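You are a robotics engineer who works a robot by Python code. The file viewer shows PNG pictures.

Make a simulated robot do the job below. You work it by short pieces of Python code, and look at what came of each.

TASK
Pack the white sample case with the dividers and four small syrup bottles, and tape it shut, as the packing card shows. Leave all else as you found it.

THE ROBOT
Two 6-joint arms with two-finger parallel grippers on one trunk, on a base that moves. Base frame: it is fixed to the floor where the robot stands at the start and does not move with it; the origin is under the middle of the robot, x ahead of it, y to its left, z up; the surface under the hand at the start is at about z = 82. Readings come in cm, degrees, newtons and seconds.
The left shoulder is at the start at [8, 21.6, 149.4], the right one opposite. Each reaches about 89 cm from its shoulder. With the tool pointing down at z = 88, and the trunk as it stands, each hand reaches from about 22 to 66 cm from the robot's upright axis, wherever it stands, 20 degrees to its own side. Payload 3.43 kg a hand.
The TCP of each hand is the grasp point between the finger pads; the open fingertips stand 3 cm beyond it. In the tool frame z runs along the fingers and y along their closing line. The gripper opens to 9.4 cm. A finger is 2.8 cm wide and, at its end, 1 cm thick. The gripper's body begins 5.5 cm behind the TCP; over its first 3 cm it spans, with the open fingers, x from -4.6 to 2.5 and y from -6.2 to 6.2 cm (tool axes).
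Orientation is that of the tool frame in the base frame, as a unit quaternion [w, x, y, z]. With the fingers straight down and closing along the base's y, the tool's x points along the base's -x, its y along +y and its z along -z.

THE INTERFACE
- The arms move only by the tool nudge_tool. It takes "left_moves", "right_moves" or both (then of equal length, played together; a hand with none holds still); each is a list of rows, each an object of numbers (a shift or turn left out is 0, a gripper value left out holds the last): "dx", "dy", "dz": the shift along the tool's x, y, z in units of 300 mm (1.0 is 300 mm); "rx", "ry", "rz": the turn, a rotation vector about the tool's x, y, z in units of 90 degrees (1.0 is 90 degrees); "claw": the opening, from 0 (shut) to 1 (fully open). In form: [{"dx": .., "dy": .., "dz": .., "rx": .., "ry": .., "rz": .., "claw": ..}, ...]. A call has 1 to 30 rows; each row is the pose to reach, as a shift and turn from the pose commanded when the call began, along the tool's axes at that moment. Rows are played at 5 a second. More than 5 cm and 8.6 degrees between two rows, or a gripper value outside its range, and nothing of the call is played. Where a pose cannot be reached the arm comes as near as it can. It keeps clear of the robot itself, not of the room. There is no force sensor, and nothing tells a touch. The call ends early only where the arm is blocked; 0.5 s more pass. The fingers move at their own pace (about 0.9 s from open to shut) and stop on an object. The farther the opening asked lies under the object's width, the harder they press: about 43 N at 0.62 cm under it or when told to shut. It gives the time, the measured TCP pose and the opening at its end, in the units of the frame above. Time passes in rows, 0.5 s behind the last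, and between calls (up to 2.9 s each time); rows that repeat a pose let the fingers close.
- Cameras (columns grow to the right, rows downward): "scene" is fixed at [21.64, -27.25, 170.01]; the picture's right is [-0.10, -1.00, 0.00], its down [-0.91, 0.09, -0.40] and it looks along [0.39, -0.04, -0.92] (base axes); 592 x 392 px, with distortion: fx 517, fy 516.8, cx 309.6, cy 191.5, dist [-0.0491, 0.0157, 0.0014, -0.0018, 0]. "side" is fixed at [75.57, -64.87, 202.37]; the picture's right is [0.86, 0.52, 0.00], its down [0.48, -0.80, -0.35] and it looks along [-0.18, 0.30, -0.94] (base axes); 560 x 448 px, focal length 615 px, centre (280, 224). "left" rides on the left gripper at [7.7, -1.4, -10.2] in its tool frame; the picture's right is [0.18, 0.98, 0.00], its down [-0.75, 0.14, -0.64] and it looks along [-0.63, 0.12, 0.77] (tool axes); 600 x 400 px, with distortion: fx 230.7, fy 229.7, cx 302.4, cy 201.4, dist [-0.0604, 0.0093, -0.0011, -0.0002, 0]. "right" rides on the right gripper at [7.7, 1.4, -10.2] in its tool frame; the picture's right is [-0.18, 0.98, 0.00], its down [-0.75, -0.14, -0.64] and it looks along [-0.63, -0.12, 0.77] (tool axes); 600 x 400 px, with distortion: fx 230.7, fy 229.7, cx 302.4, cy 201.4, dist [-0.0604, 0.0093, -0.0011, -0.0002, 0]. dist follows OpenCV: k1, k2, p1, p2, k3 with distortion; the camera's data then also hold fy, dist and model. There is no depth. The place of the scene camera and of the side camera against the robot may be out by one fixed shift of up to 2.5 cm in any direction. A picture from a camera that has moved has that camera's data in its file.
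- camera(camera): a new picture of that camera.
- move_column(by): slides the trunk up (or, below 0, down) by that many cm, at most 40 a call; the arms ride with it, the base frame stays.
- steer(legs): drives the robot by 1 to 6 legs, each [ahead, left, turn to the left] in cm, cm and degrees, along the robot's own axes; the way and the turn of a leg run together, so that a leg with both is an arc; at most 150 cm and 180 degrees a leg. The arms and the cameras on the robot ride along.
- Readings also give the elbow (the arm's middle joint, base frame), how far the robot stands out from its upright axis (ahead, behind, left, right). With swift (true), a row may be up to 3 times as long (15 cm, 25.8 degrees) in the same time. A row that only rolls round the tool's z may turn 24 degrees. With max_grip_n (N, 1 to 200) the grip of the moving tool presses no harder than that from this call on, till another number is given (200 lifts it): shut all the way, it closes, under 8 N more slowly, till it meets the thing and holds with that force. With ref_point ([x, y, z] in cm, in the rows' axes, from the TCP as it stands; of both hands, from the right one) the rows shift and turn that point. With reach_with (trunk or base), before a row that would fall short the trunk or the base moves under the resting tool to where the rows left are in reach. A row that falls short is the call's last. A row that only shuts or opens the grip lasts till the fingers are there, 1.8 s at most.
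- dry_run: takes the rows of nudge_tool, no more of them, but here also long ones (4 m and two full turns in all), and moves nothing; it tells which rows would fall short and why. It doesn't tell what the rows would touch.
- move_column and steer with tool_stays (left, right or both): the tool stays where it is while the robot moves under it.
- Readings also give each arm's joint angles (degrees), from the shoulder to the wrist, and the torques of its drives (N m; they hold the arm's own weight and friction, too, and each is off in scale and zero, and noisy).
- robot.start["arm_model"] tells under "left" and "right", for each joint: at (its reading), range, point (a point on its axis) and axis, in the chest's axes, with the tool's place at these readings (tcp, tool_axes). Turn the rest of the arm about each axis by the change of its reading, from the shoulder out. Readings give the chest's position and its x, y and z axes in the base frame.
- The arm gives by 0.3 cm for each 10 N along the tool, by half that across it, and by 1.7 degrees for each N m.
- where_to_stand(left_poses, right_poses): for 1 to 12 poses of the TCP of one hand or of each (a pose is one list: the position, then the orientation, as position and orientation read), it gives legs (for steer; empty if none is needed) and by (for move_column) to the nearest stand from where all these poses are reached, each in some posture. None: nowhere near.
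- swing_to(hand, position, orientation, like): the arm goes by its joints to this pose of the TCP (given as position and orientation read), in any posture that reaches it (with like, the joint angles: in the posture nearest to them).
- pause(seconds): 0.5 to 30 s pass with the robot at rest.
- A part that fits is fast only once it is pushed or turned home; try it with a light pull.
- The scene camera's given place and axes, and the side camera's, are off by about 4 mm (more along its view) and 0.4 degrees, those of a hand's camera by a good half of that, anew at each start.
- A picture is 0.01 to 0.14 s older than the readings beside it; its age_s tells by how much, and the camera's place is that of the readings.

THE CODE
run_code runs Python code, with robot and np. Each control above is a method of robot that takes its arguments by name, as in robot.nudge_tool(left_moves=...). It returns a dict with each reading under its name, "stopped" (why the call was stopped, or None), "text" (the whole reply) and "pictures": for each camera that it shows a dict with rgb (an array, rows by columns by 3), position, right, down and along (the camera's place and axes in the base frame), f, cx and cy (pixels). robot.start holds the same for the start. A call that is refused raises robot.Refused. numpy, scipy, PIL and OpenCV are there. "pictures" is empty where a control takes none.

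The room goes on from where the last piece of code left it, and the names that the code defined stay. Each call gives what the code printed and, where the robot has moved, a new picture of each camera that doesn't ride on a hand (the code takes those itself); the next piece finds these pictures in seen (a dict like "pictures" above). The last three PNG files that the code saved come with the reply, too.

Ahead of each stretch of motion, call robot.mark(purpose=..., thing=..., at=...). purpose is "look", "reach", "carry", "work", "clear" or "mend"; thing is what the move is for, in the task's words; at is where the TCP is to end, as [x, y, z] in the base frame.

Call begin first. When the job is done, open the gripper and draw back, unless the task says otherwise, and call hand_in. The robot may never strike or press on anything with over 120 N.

Request:
begin()

```text
The code runs in /workdir/runs/start0.
time: 0.0
left_position: [54.66, -3.74, 110.47]
left_orientation: [0.0, 0.0, 1.0, -0.001]
left_finger_gap: 9.4
left_joint angles: [-28.5, 32.6, 0.0, 82.3, 0.0, -114.9, 28.5]
left_joint torques: [-0.29, 19.83, 0.05, 5.75, 0.03, -0.32, -0.04]
left_elbow: [27.96, 10.65, 120.79]
right_position: [45.5, -44.69, 102.33]
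right_orientation: [0.0, -0.001, 1.0, 0.001]
right_finger_gap: 9.4
right_joint angles: [31.8, 15.0, 0.0, 95.2, 0.0, -110.2, -31.8]
right_joint torques: [-0.67, 10.52, -0.1, 6.0, -0.1, -0.03, 0.03]
right_elbow: [18.99, -28.39, 115.72]
trunk travel left (down, up): [-82.6, 1.4]
robot x, y, heading: [-0.26, -0.28, -0.2]
stands out: [59.9, 33.2, 31.0, 51.0]
chest position: [0.14, 0.08, 149.32]
chest axes: [[1.0, 0.0, -0.0002], [0.0, 1.0, 0.0001], [0.0002, -0.0001, 1.0]]
at 0 s; pictures: scene, side
```

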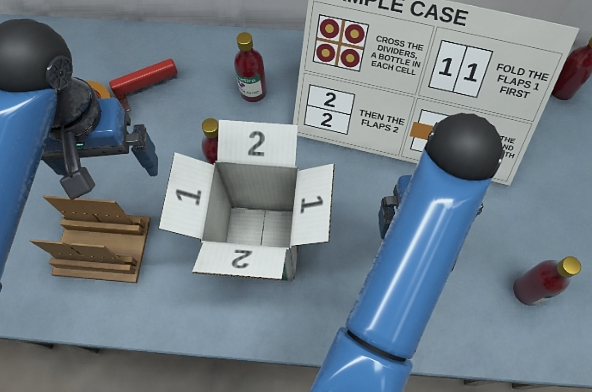

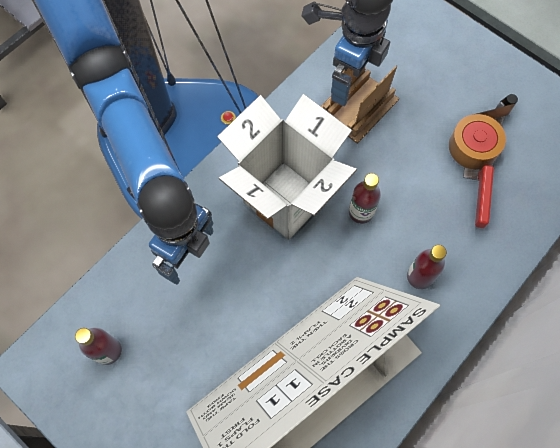

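```python
from PIL import Image
import json, cv2
print(robot.start.keys())
print(robot.start['text'])
print(json.dumps(robot.start['arm_model'],default=lambda o:o.tolist()))
pics={}
def save(img,name,s=2):
    im=Image.fromarray(np.asarray(img).astype(np.uint8))
    im=im.resize((int(im.width*s),int(im.height*s)),Image.LANCZOS); im.save(name)
for c in ['scene','side','left','right']:
    r=robot.camera(camera=c)
    pics[c]=r['pictures'][c]
    print(c,{k:v for k,v in pics[c].items() if k!='rgb'})
    save(pics[c]['rgb'],c+'0.png',2.5)
```

```text
dict_keys(['stopped', 'text', 'time', 'left_position', 'left_orientation', 'left_finger_gap', 'left_joint angles', 'left_joint torques', 'left_elbow', 'right_position', 'right_orientation', 'right_finger_gap', 'right_joint angles', 'right_joint torques', 'right_elbow', 'trunk travel left (down, up)', 'robot x, y, heading', 'stands out', 'chest position', 'chest axes', 'pictures', 'arm_model'])
time: 0.0
left_position: [54.66, -3.74, 110.47]
left_orientation: [0.0, 0.0, 1.0, -0.001]
left_finger_gap: 9.4
left_joint angles: [-28.5, 32.6, 0.0, 82.3, 0.0, -114.9, 28.5]
left_joint torques: [-0.29, 19.83, 0.05, 5.75, 0.03, -0.32, -0.04]
left_elbow: [27.96, 10.65, 120.79]
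right_position: [45.5, -44.69, 102.33]
right_orientation: [0.0, -0.001, 1.0, 0.001]
right_finger_gap: 9.4
right_joint angles: [31.8, 15.0, 0.0, 95.2, 0.0, -110.2, -31.8]
right_joint torques: [-0.67, 10.52, -0.1, 6.0, -0.1, -0.03, 0.03]
right_elbow: [18.99, -28.39, 115.72]
trunk travel left (down, up): [-82.6, 1.4]
robot x, y, heading: [-0.26, -0.28, -0.2]
stands out: [59.9, 33.2, 31.0, 51.0]
chest position: [0.14, 0.08, 149.32]
chest axes: [[1.0, 0.0, -0.0002], [0.0, 1.0, 0.0001], [0.0002, -0.0001, 1.0]]
{"left": {"at": [-28.46, 32.61, 0.0, 82.29, 0.0, -114.9, 28.46], "range": [[-107.0, 107.0], [-66.0, 124.0], [0.0, 0.0], [2.0, 147.0], [-164.0, 164.0], [-115.0, 115.0], [-172.0, 172.0]], "point": [[7.96, 21.58, 10.21], [7.96, 21.58, 0.02], [13.12, 18.79, -9.14], [27.89, 10.78, -28.51], [37.36, 5.65, -27.58], [54.57, -3.69, -18.48], [54.58, -3.69, -25.48]], "axis": [[-0.0002, 0.0001, 1.0], [-0.4766, -0.8791, 0.0], [0.0, 0.0, 0.0], [-0.4766, -0.8791, 0.0], [-0.7973, 0.4322, -0.4214], [-0.4766, -0.8791, -0.0001], [-0.0003, 0.0001, 1.0]], "slides": [false, false, false, false, false, false, false], "tcp": [54.58, -3.69, -38.98], "tool_axes": [[-1.0, 0.0, -0.0003], [0.0, 1.0, -0.0001], [0.0003, -0.0001, -1.0]]}, "right": {"at": [31.8, 14.99, 0.0, 95.17, 0.0, -110.16, -31.8], "range": [[-107.0, 107.0], [-66.0, 124.0], [0.0, 0.0], [2.0, 147.0], [-164.0, 164.0], [-115.0, 115.0], [-172.0, 172.0]], "point": [[7.96, -21.55, 10.21], [7.96, -21.55, 0.03], [10.36, -23.03, -10.48], [18.98, -28.37, -34.03], [28.17, -34.07, -34.0], [45.39, -44.75, -26.55], [45.4, -44.76, -33.55]], "axis": [[0.0002, -0.0001, -1.0], [-0.527, -0.8499, 0.0], [0.0, 0.0, 0.0], [-0.527, -0.8499, 0.0], [0.7978, -0.4947, 0.3448], [-0.527, -0.8499, 0.0], [0.0002, -0.0001, -1.0]], "slides": [false, false, false, false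, false, false, false], "tcp": [45.4, -44.76, -47.05], "tool_axes": [[-1.0, 0.0, -0.0002], [0.0, 1.0, -0.0001], [0.0002, -0.0001, -1.0]]}}
scene {'position': array([ 21.64, -27.25, 170.01]), 'right': array([-0.0956, -0.9954,  0.    ]), 'down': array([-0.9139,  0.0878, -0.3963]), 'along': array([ 0.3945, -0.0379, -0.9181]), 'f': 517.0, 'cx': 309.6, 'cy': 191.5, 'fy': 516.8, 'dist': array([-0.0491,  0.0157,  0.0014, -0.0018,  0.    ]), 'model': 'radial', 'age_s': 0.122}
side {'position': array([ 75.57, -64.87, 202.37]), 'right': array([0.8569, 0.5155, 0.    ]), 'down': array([ 0.482 , -0.8012, -0.3545]), 'along': array([-0.1827,  0.3038, -0.9351]), 'f': 615.4, 'cx': 280.0, 'cy': 224.0, 'age_s': 0.066}
left {'position': array([ 46.97,  -5.25, 120.45]), 'right': array([-1.843e-01,  9.829e-01,  3.000e-04]), 'down': array([0.7539, 0.1412, 0.6416]), 'along': array([ 0.6306,  0.1185, -0.767 ]), 'f': 230.7, 'cx': 302.4, 'cy': 201.4, 'fy': 229.7, 'dist': array([-0.0604,  0.0093, -0.0011, -0.0002,  0.    ]), 'model': 'radial', 'age_s': 0.02}
right {'position': array([ 37.79, -43.24, 112.4 ]), 'right': array([1.846e-01, 9.828e-01, 7.000e-04]), 'down': array([ 0.754 , -0.1421,  0.6414]), 'along': array([ 0.6305, -0.1179, -0.7672]), 'f': 230.7, 'cx': 302.4, 'cy': 201.4, 'fy': 229.7, 'dist': array([-0.0604,  0.0093, -0.0011, -0.0002,  0.    ]), 'model': 'radial', 'age_s': 0.041}
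at 0 s; pictures: side0.png, left0.png, right0.png
```

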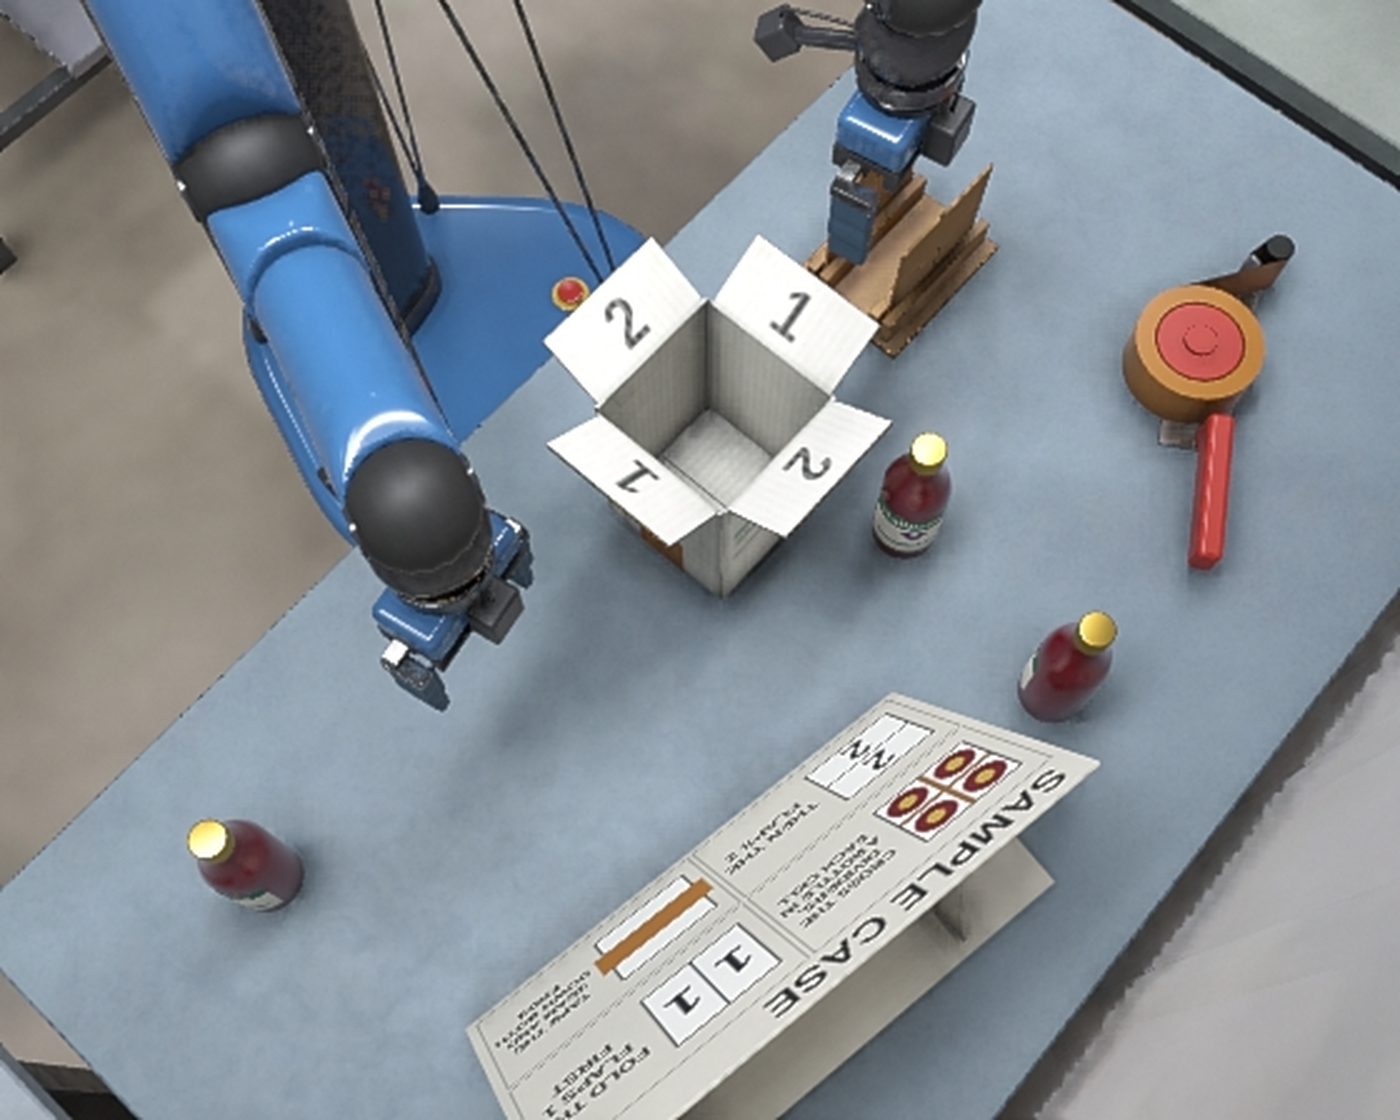

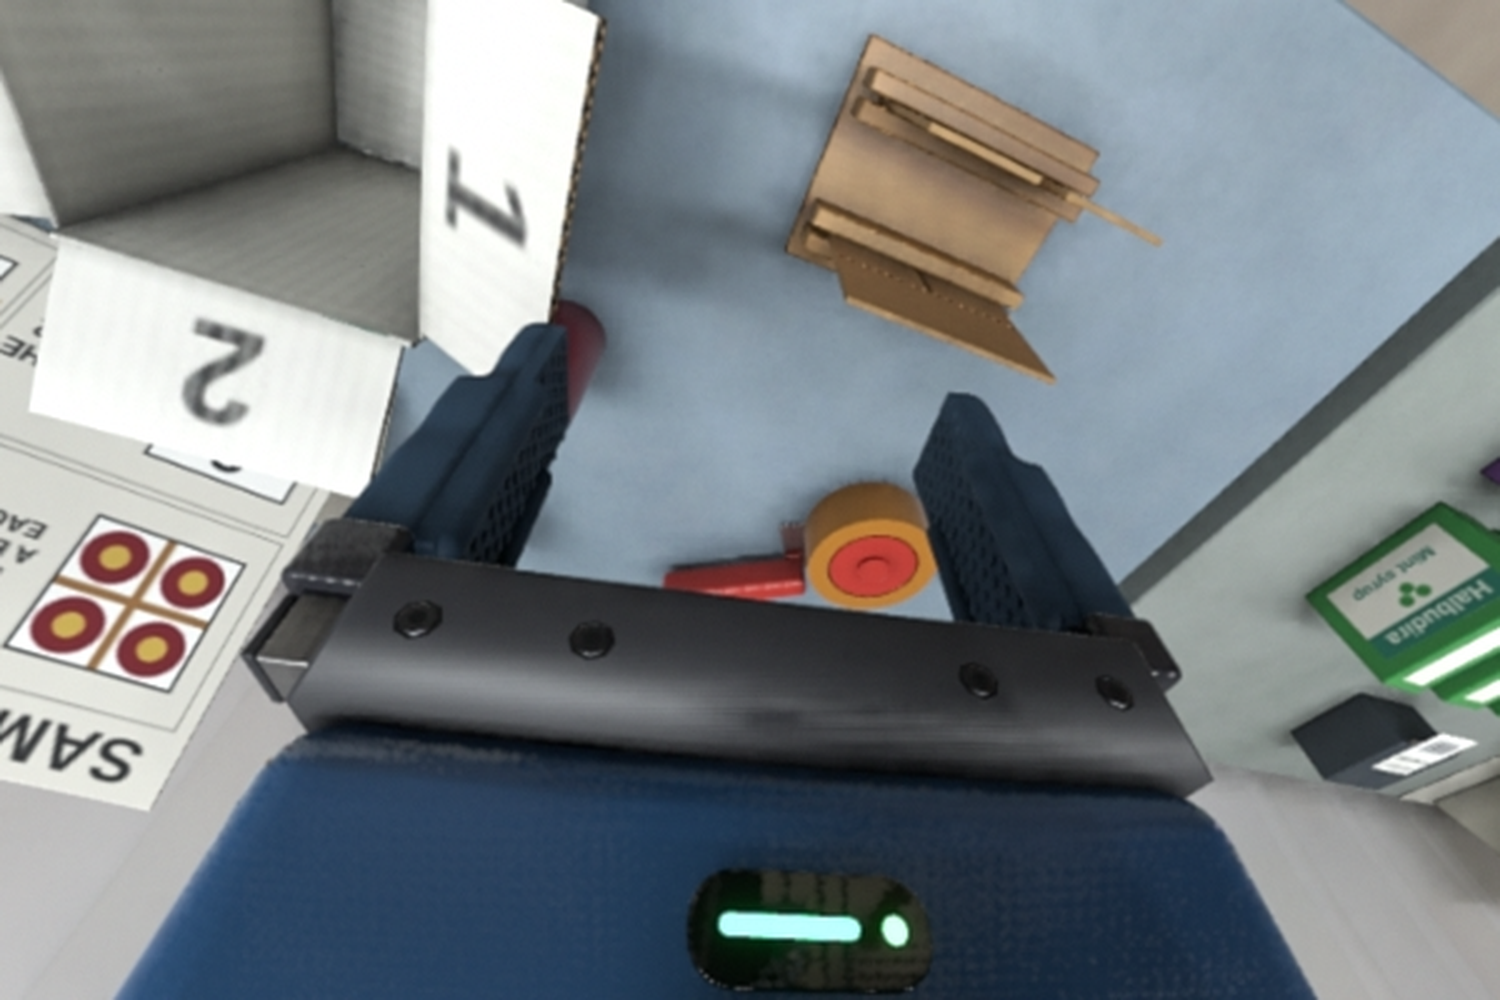

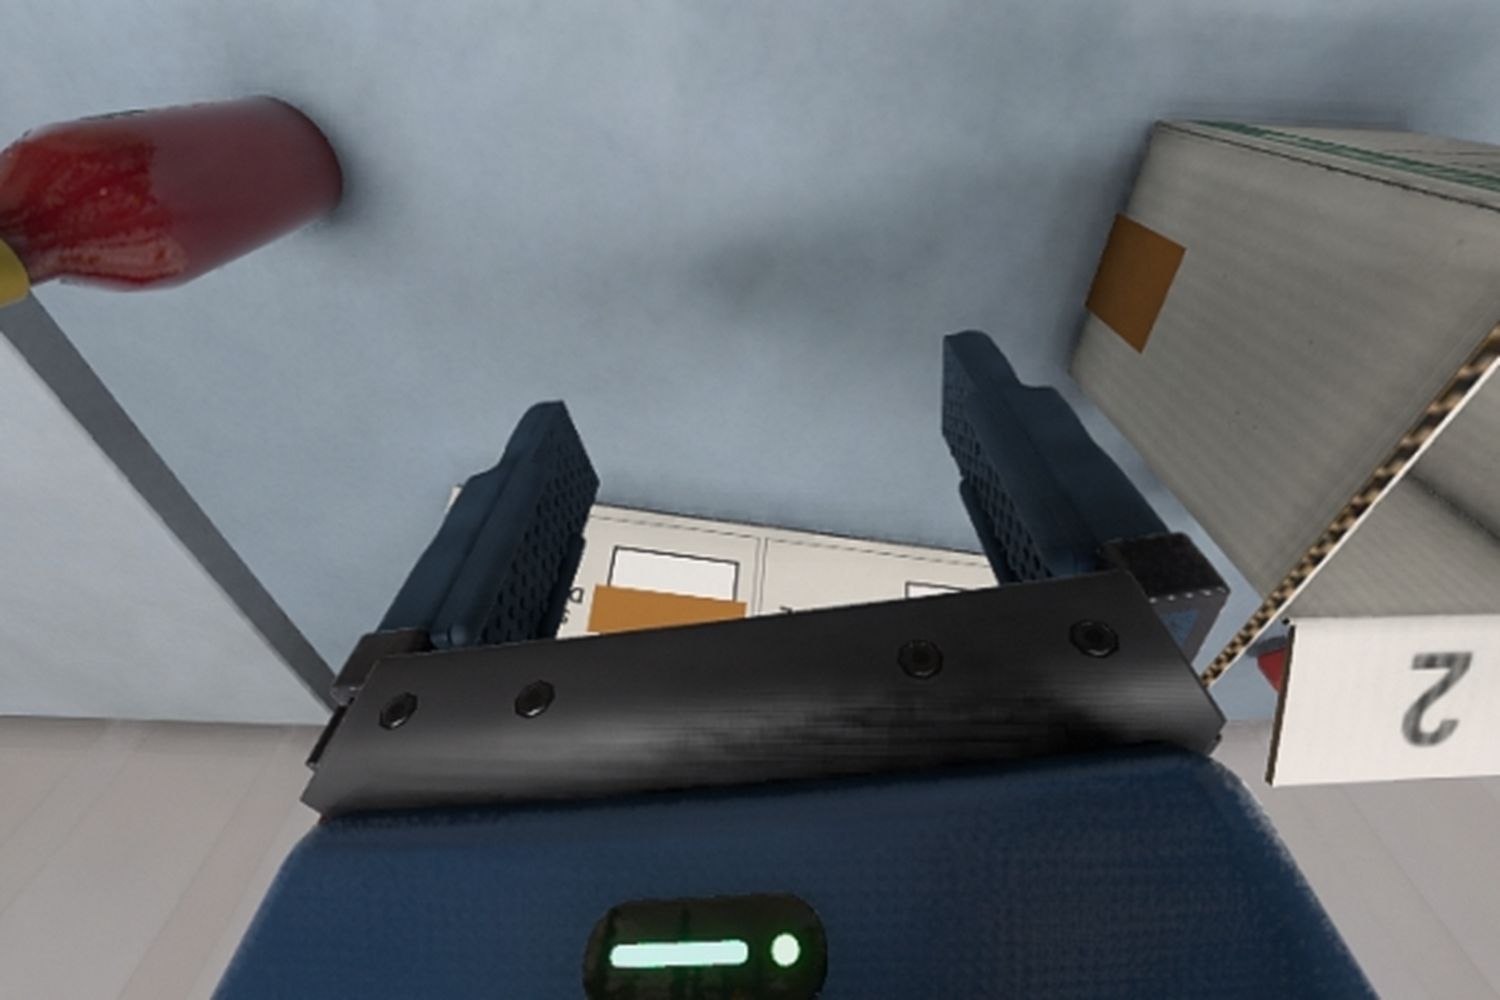

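View /workdir/runs/start0/scene0.png

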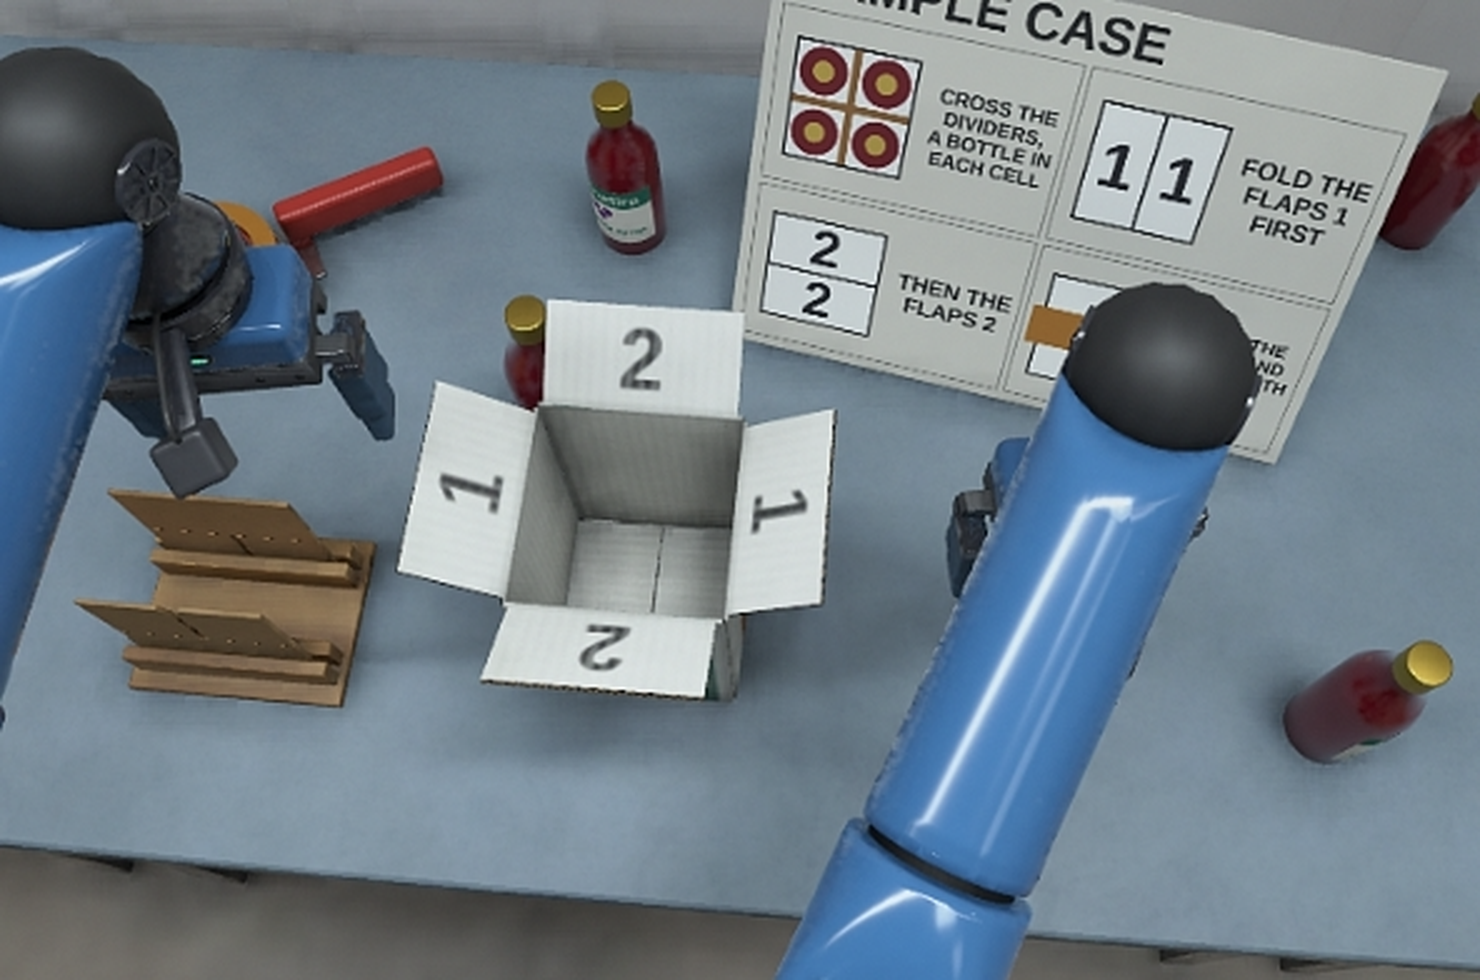

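```python
from scipy.spatial.transform import Rotation as Rot, Slerp
from scipy.optimize import least_squares
from PIL import ImageDraw
np.set_printoptions(precision=2,suppress=True,linewidth=160)
def snap(c,n=4):
    acc=None
    for i in range(n):
        p=robot.camera(camera=c)['pictures'][c]
        a=p['rgb'].astype(float)
        acc=a if acc is None else acc+a
    p=dict(p); p['rgb']=(acc/n)
    return p
def Kof(p): return np.array([[p['f'],0,p['cx']],[0,p.get('fy',p['f']),p['cy']],[0,0,1.]])
def Dof(p): return np.array(p.get('dist',np.zeros(5)),float)
def Rof(p): return np.array([p['right'],p['down'],p['along']],float)
def ray(p,uv):
    n=cv2.undistortPointsIter(np.array([[uv]],float),Kof(p),Dof(p),None,None,(3,50,1e-9))[0,0]
    d=Rof(p).T@np.array([n[0],n[1],1.]); return np.array(p['position'],float),d/np.linalg.norm(d)
def onz(p,uv,z):
    o,d=ray(p,uv); return o+d*(z-o[2])/d[2]
def onplane(p,uv,P0,n):
    o,d=ray(p,uv); n=np.array(n,float); return o+d*((np.array(P0)-o)@n)/(d@n)
def proj(p,X):
    X=np.atleast_2d(np.array(X,float)); Xc=(X-p['position'])@Rof(p).T
    uv,_=cv2.projectPoints(Xc,np.zeros(3),np.zeros(3),Kof(p),Dof(p)); return uv[:,0].squeeze()
def tri(*obs):
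    A=np.zeros((3,3));b=np.zeros(3);rs=[]
    for p,uv in obs:
        o,d=ray(p,uv);M=np.eye(3)-np.outer(d,d);A+=M;b+=M@o;rs.append((o,M))
    X=np.linalg.solve(A,b); return X,[round(float(np.linalg.norm(M@(X-o))),2) for o,M in rs]
def crop(p,box,name,s=8,grid=10,gamma=1.0,pts=None,lines=None):
    x0,y0,x1,y1=[int(v) for v in box]
    a=np.clip(p['rgb'],0,255)
    a=(255*(a/255.)**gamma).astype(np.uint8)
    im=Image.fromarray(a).crop((x0,y0,x1,y1)).resize((int((x1-x0)*s),int((y1-y0)*s)),Image.BICUBIC)
    d=ImageDraw.Draw(im)
    T=lambda u,v:((u-x0+.5)*s,(v-y0+.5)*s)
    if grid:
        for u in range((x0//grid+1)*grid,x1,grid):
            X=T(u,0)[0]; d.line([(X,0),(X,8)],fill=(255,255,0)); d.text((X+2,8),str(u),fill=(255,255,0))
            for v in range((y0//grid+1)*grid,y1,grid):
                Y=T(0,v)[1]; d.point([(X,Y),(X+1,Y),(X,Y+1),(X-1,Y),(X,Y-1)],fill=(0,255,255))
        for v in range((y0//grid+1)*grid,y1,grid):
            Y=T(0,v)[1]; d.line([(0,Y),(8,Y)],fill=(255,255,0)); d.text((10,Y-5),str(v),fill=(255,255,0))
    if pts is not None:
        for uv in np.atleast_2d(proj(p,pts)):
            X,Y=T(*uv); d.ellipse([X-3,Y-3,X+3,Y+3],outline=(255,0,255))
    if lines is not None:
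        for L in lines:
            L=np.array(L,float); Q=np.concatenate([np.linspace(L[i],L[i+1],8) for i in range(len(L)-1)])
            d.line([T(*uv) for uv in proj(p,Q)],fill=(0,255,0))
    im.save(name)
P0={c:snap(c,6) for c in ['scene','side','left','right']}
crop(P0['scene'],(20,180,170,295),'a.png',9,gamma=.8)
crop(P0['side'],(430,80,540,240),'b.png',8,gamma=.8)
crop(P0['left'],(300,0,480,165),'c.png',7,gamma=.8)
```

```text
at 0 s; pictures: a.png, b.png, c.png
```

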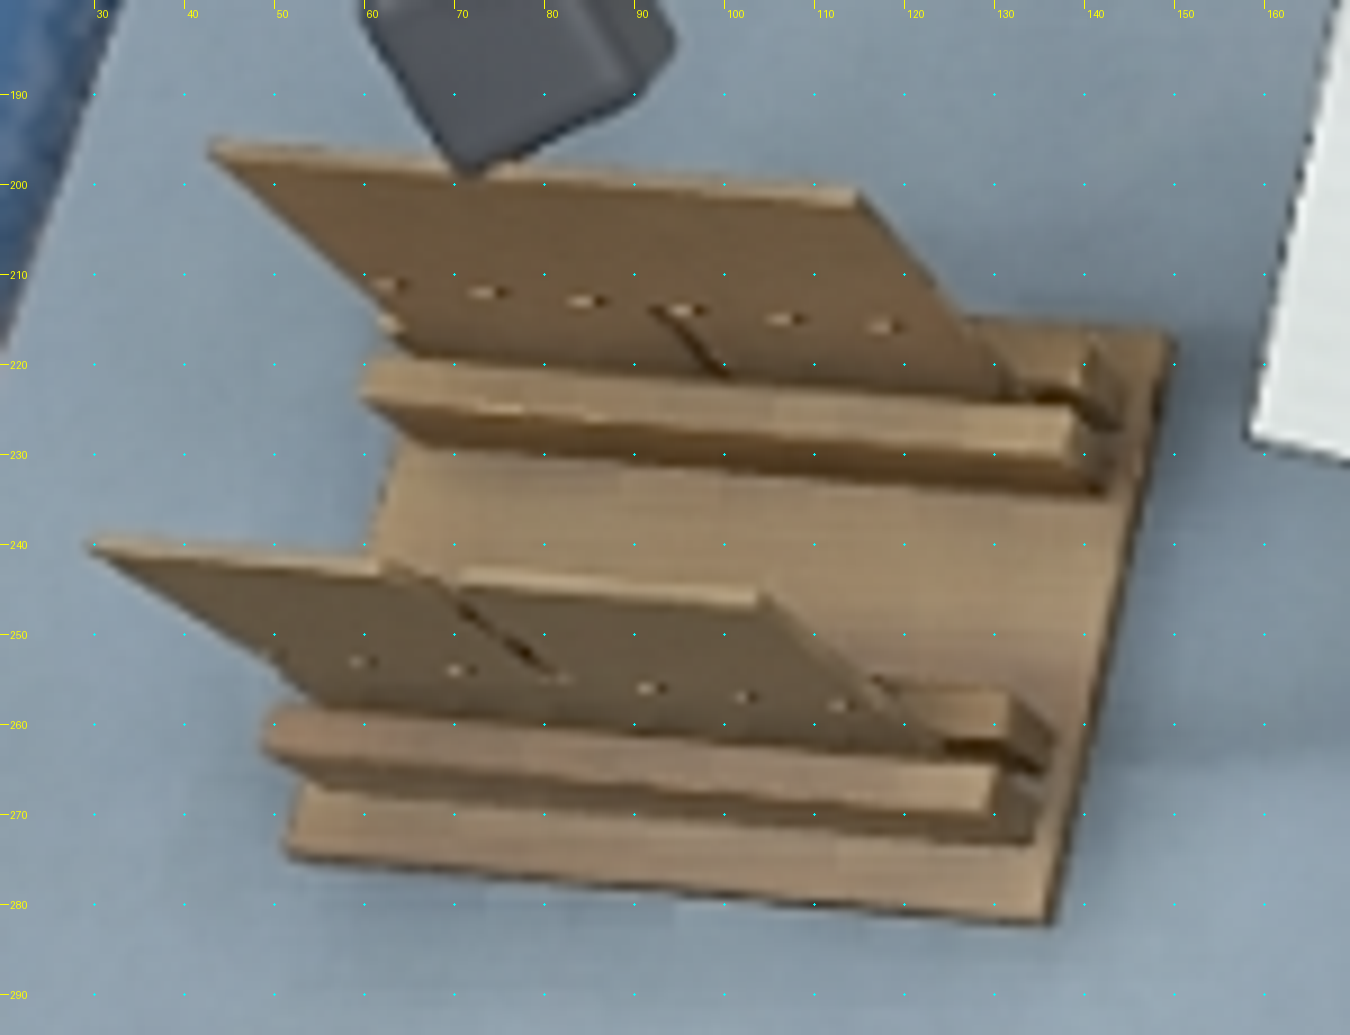

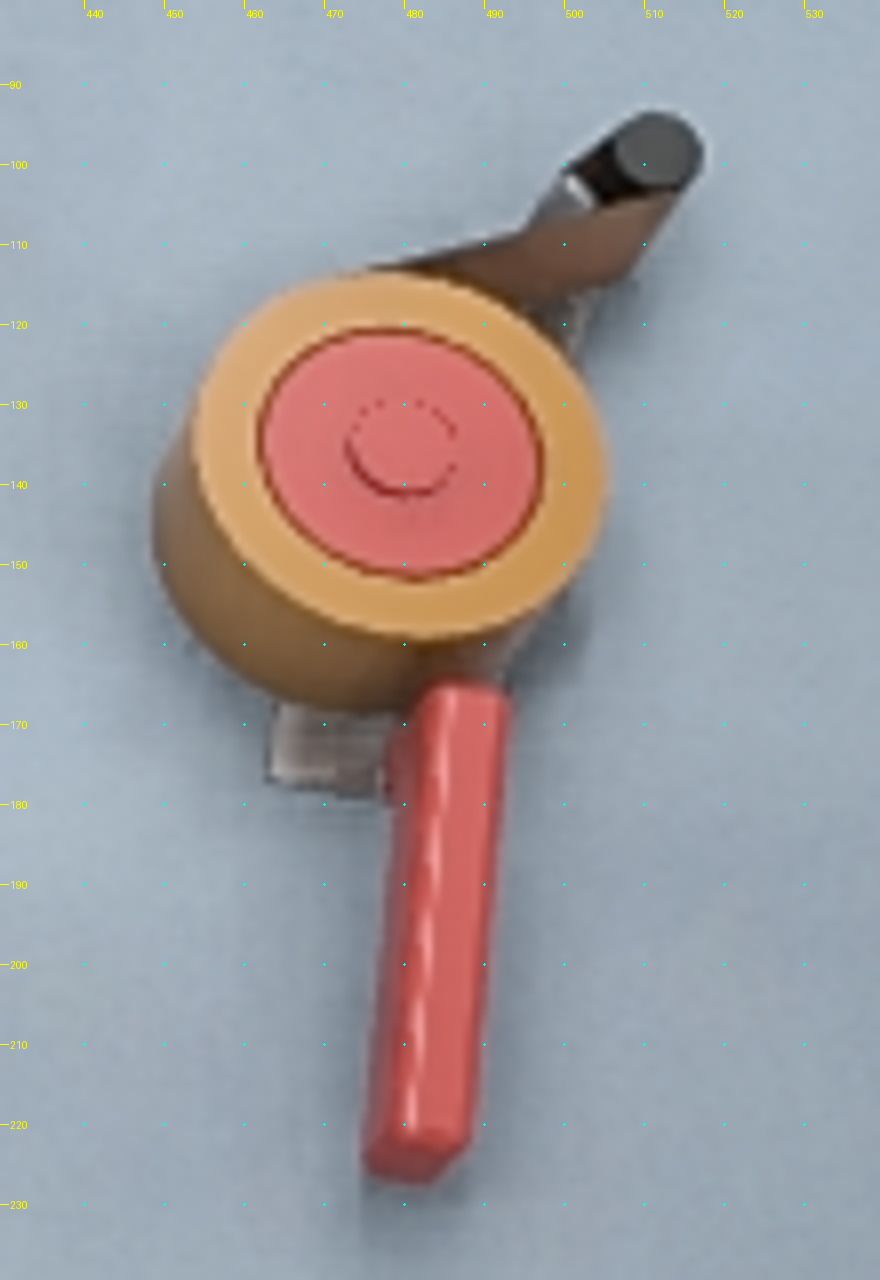

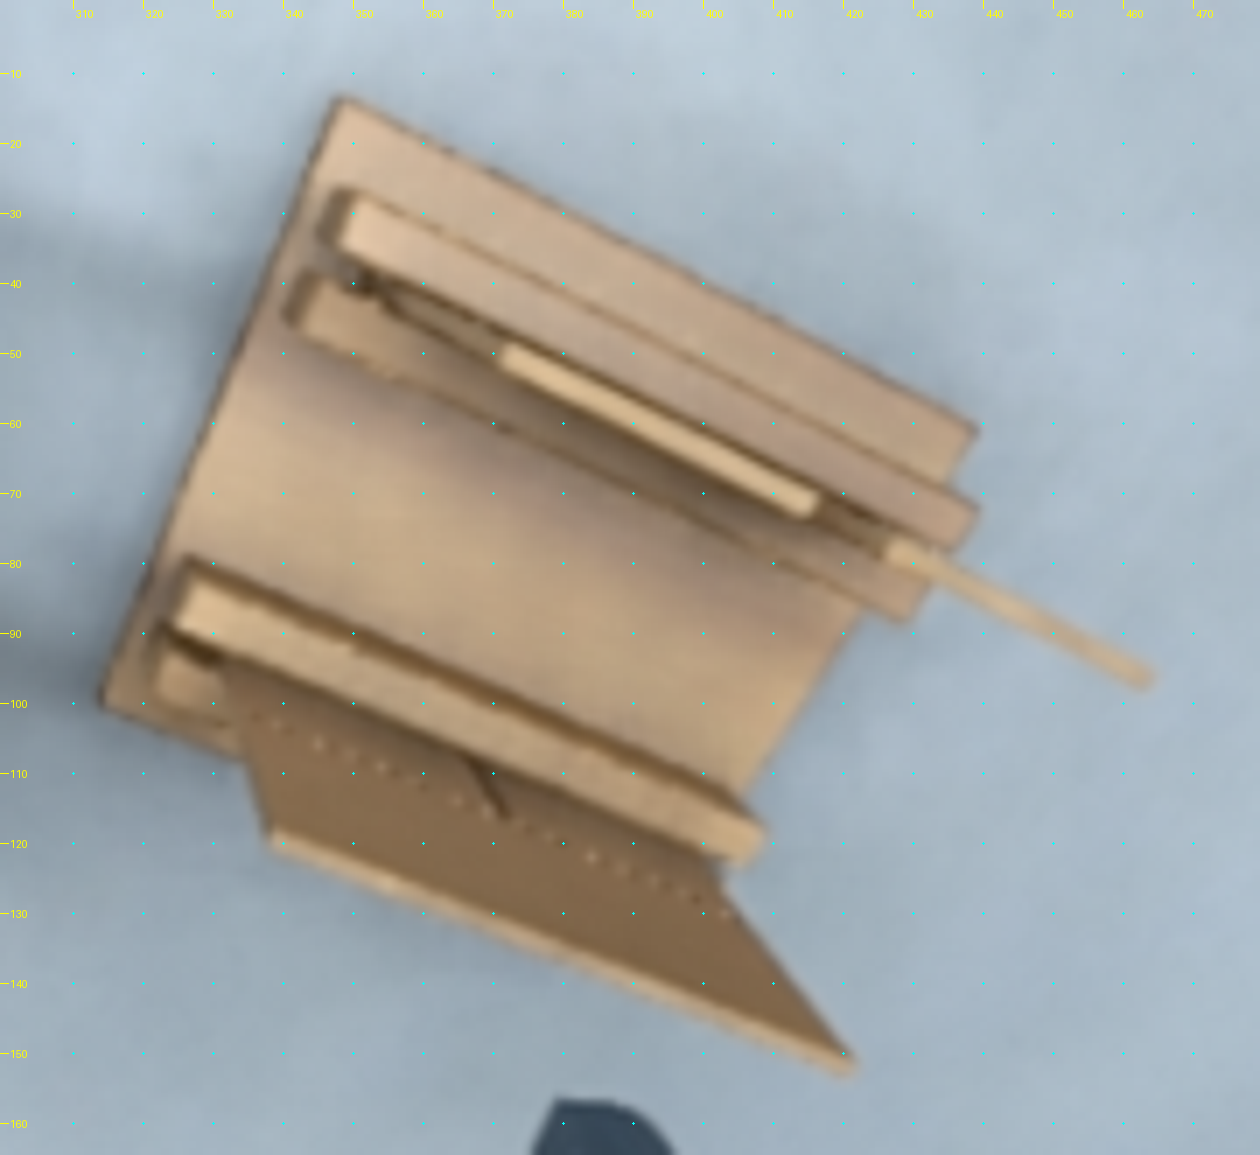

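```python
crop(P0['scene'],(150,110,345,290),'a.png',7,gamma=.9)
crop(P0['side'],(210,55,410,245),'b.png',7,gamma=.9)
crop(P0['left'],(0,0,260,210),'c.png',5,gamma=.9)
```

```text
at 0 s; pictures: a.png, b.png, c.png
```

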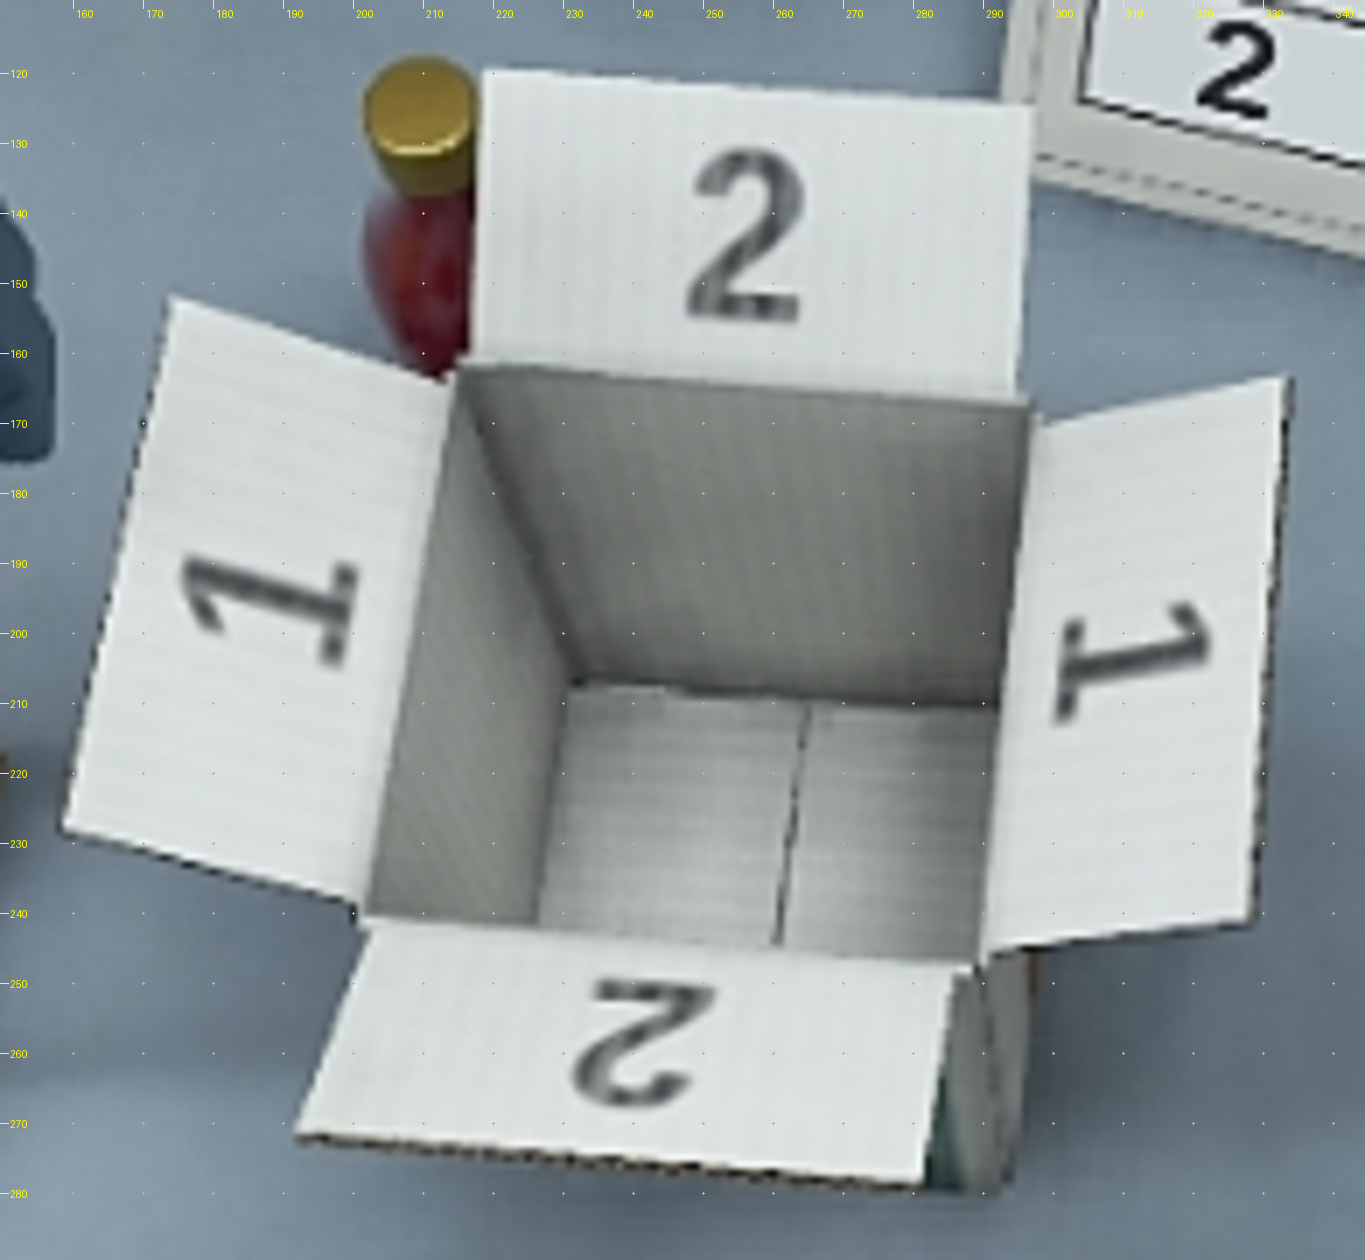

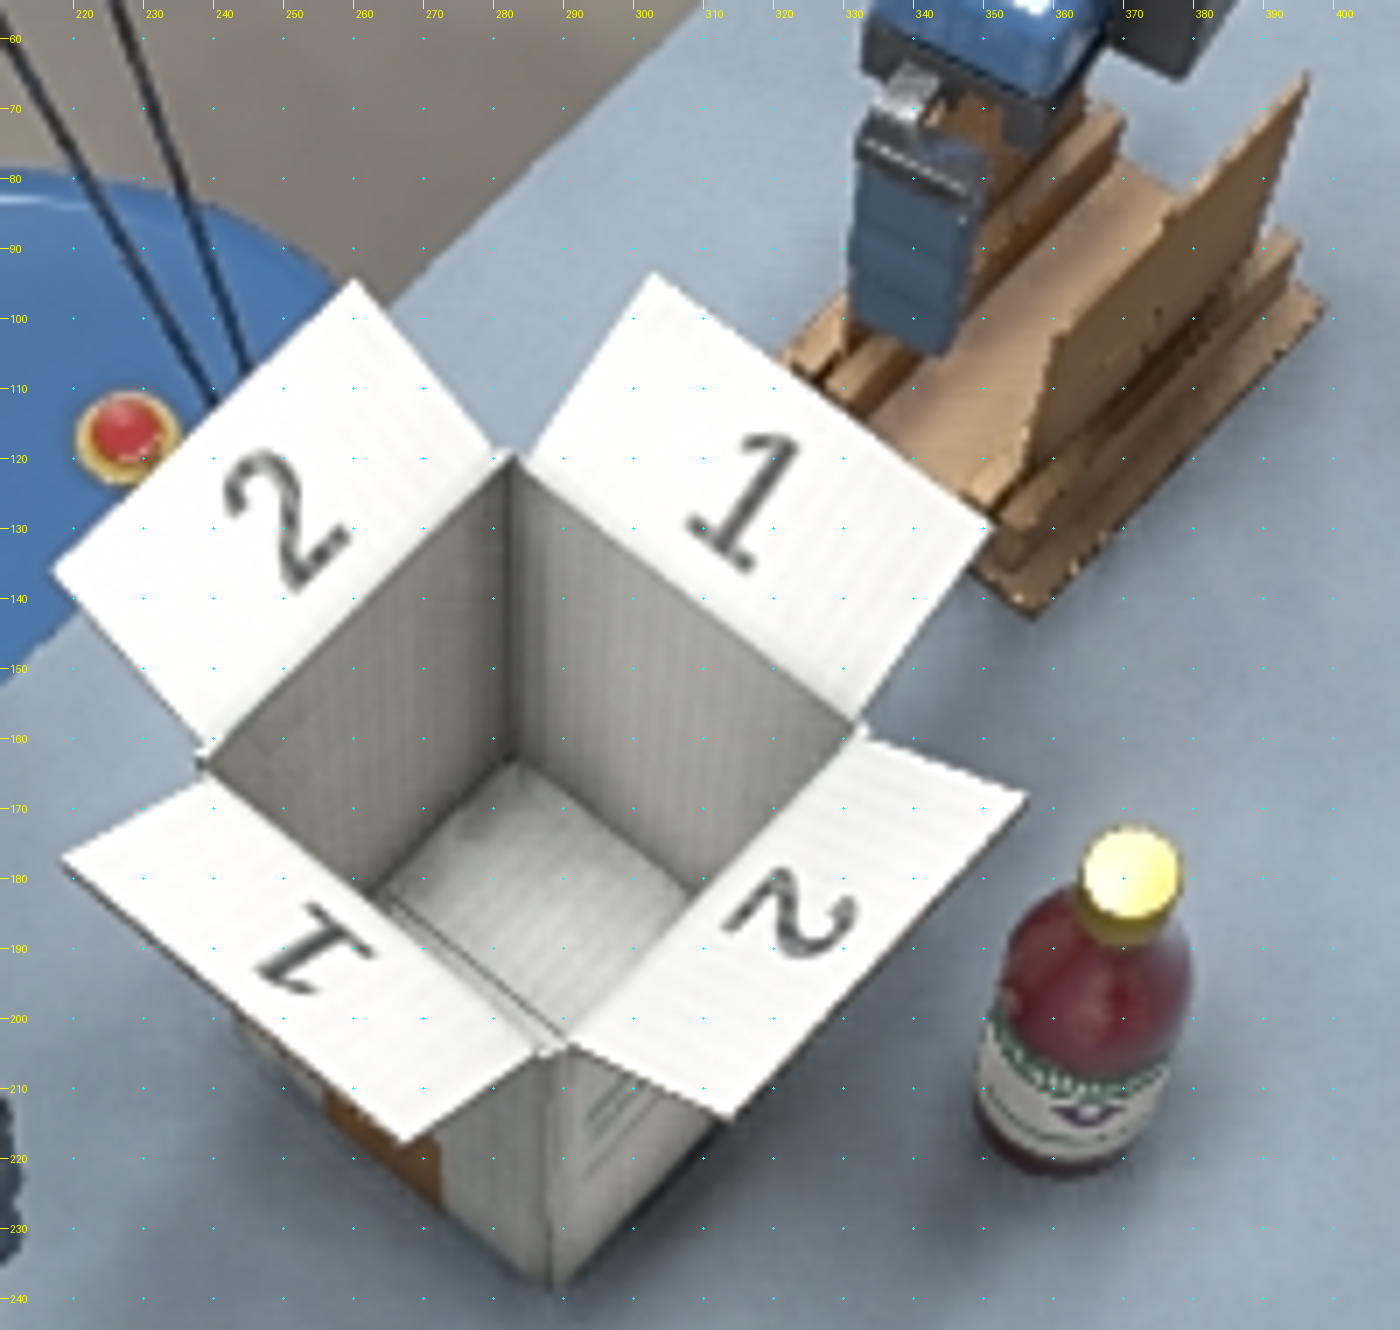

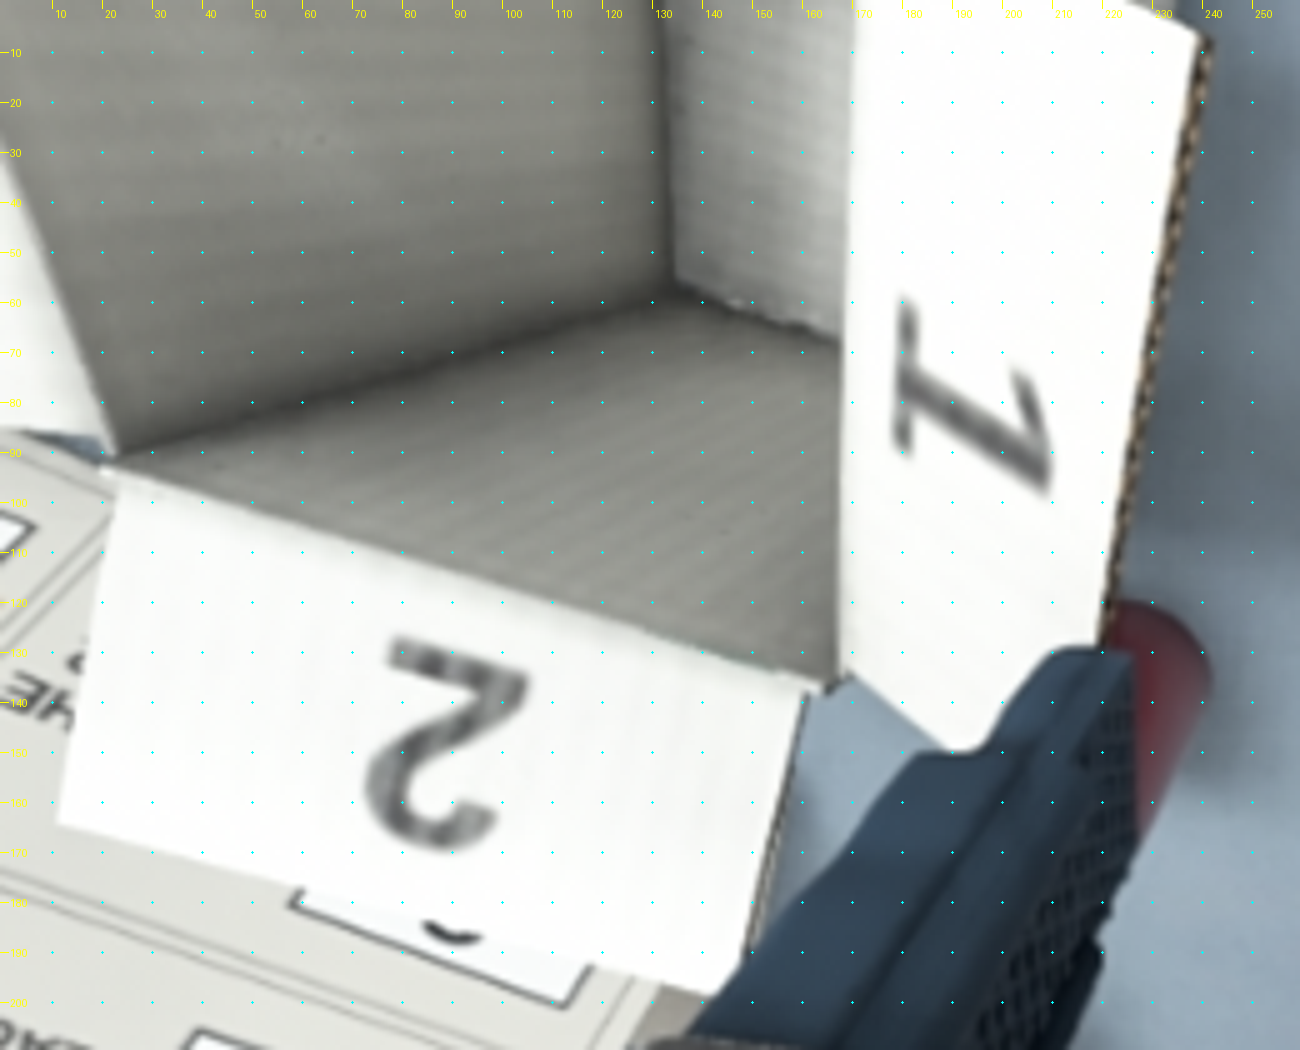

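```python
crop(P0['right'],(370,30,600,330),'a.png',4.5,gamma=.8)
crop(P0['scene'],(280,0,592,320),'b.png',4,gamma=.9,grid=20)
crop(P0['side'],(60,230,470,448),'c.png',3.6,gamma=.9,grid=20)
```

```text
at 0 s; pictures: a.png, b.png, c.png
```

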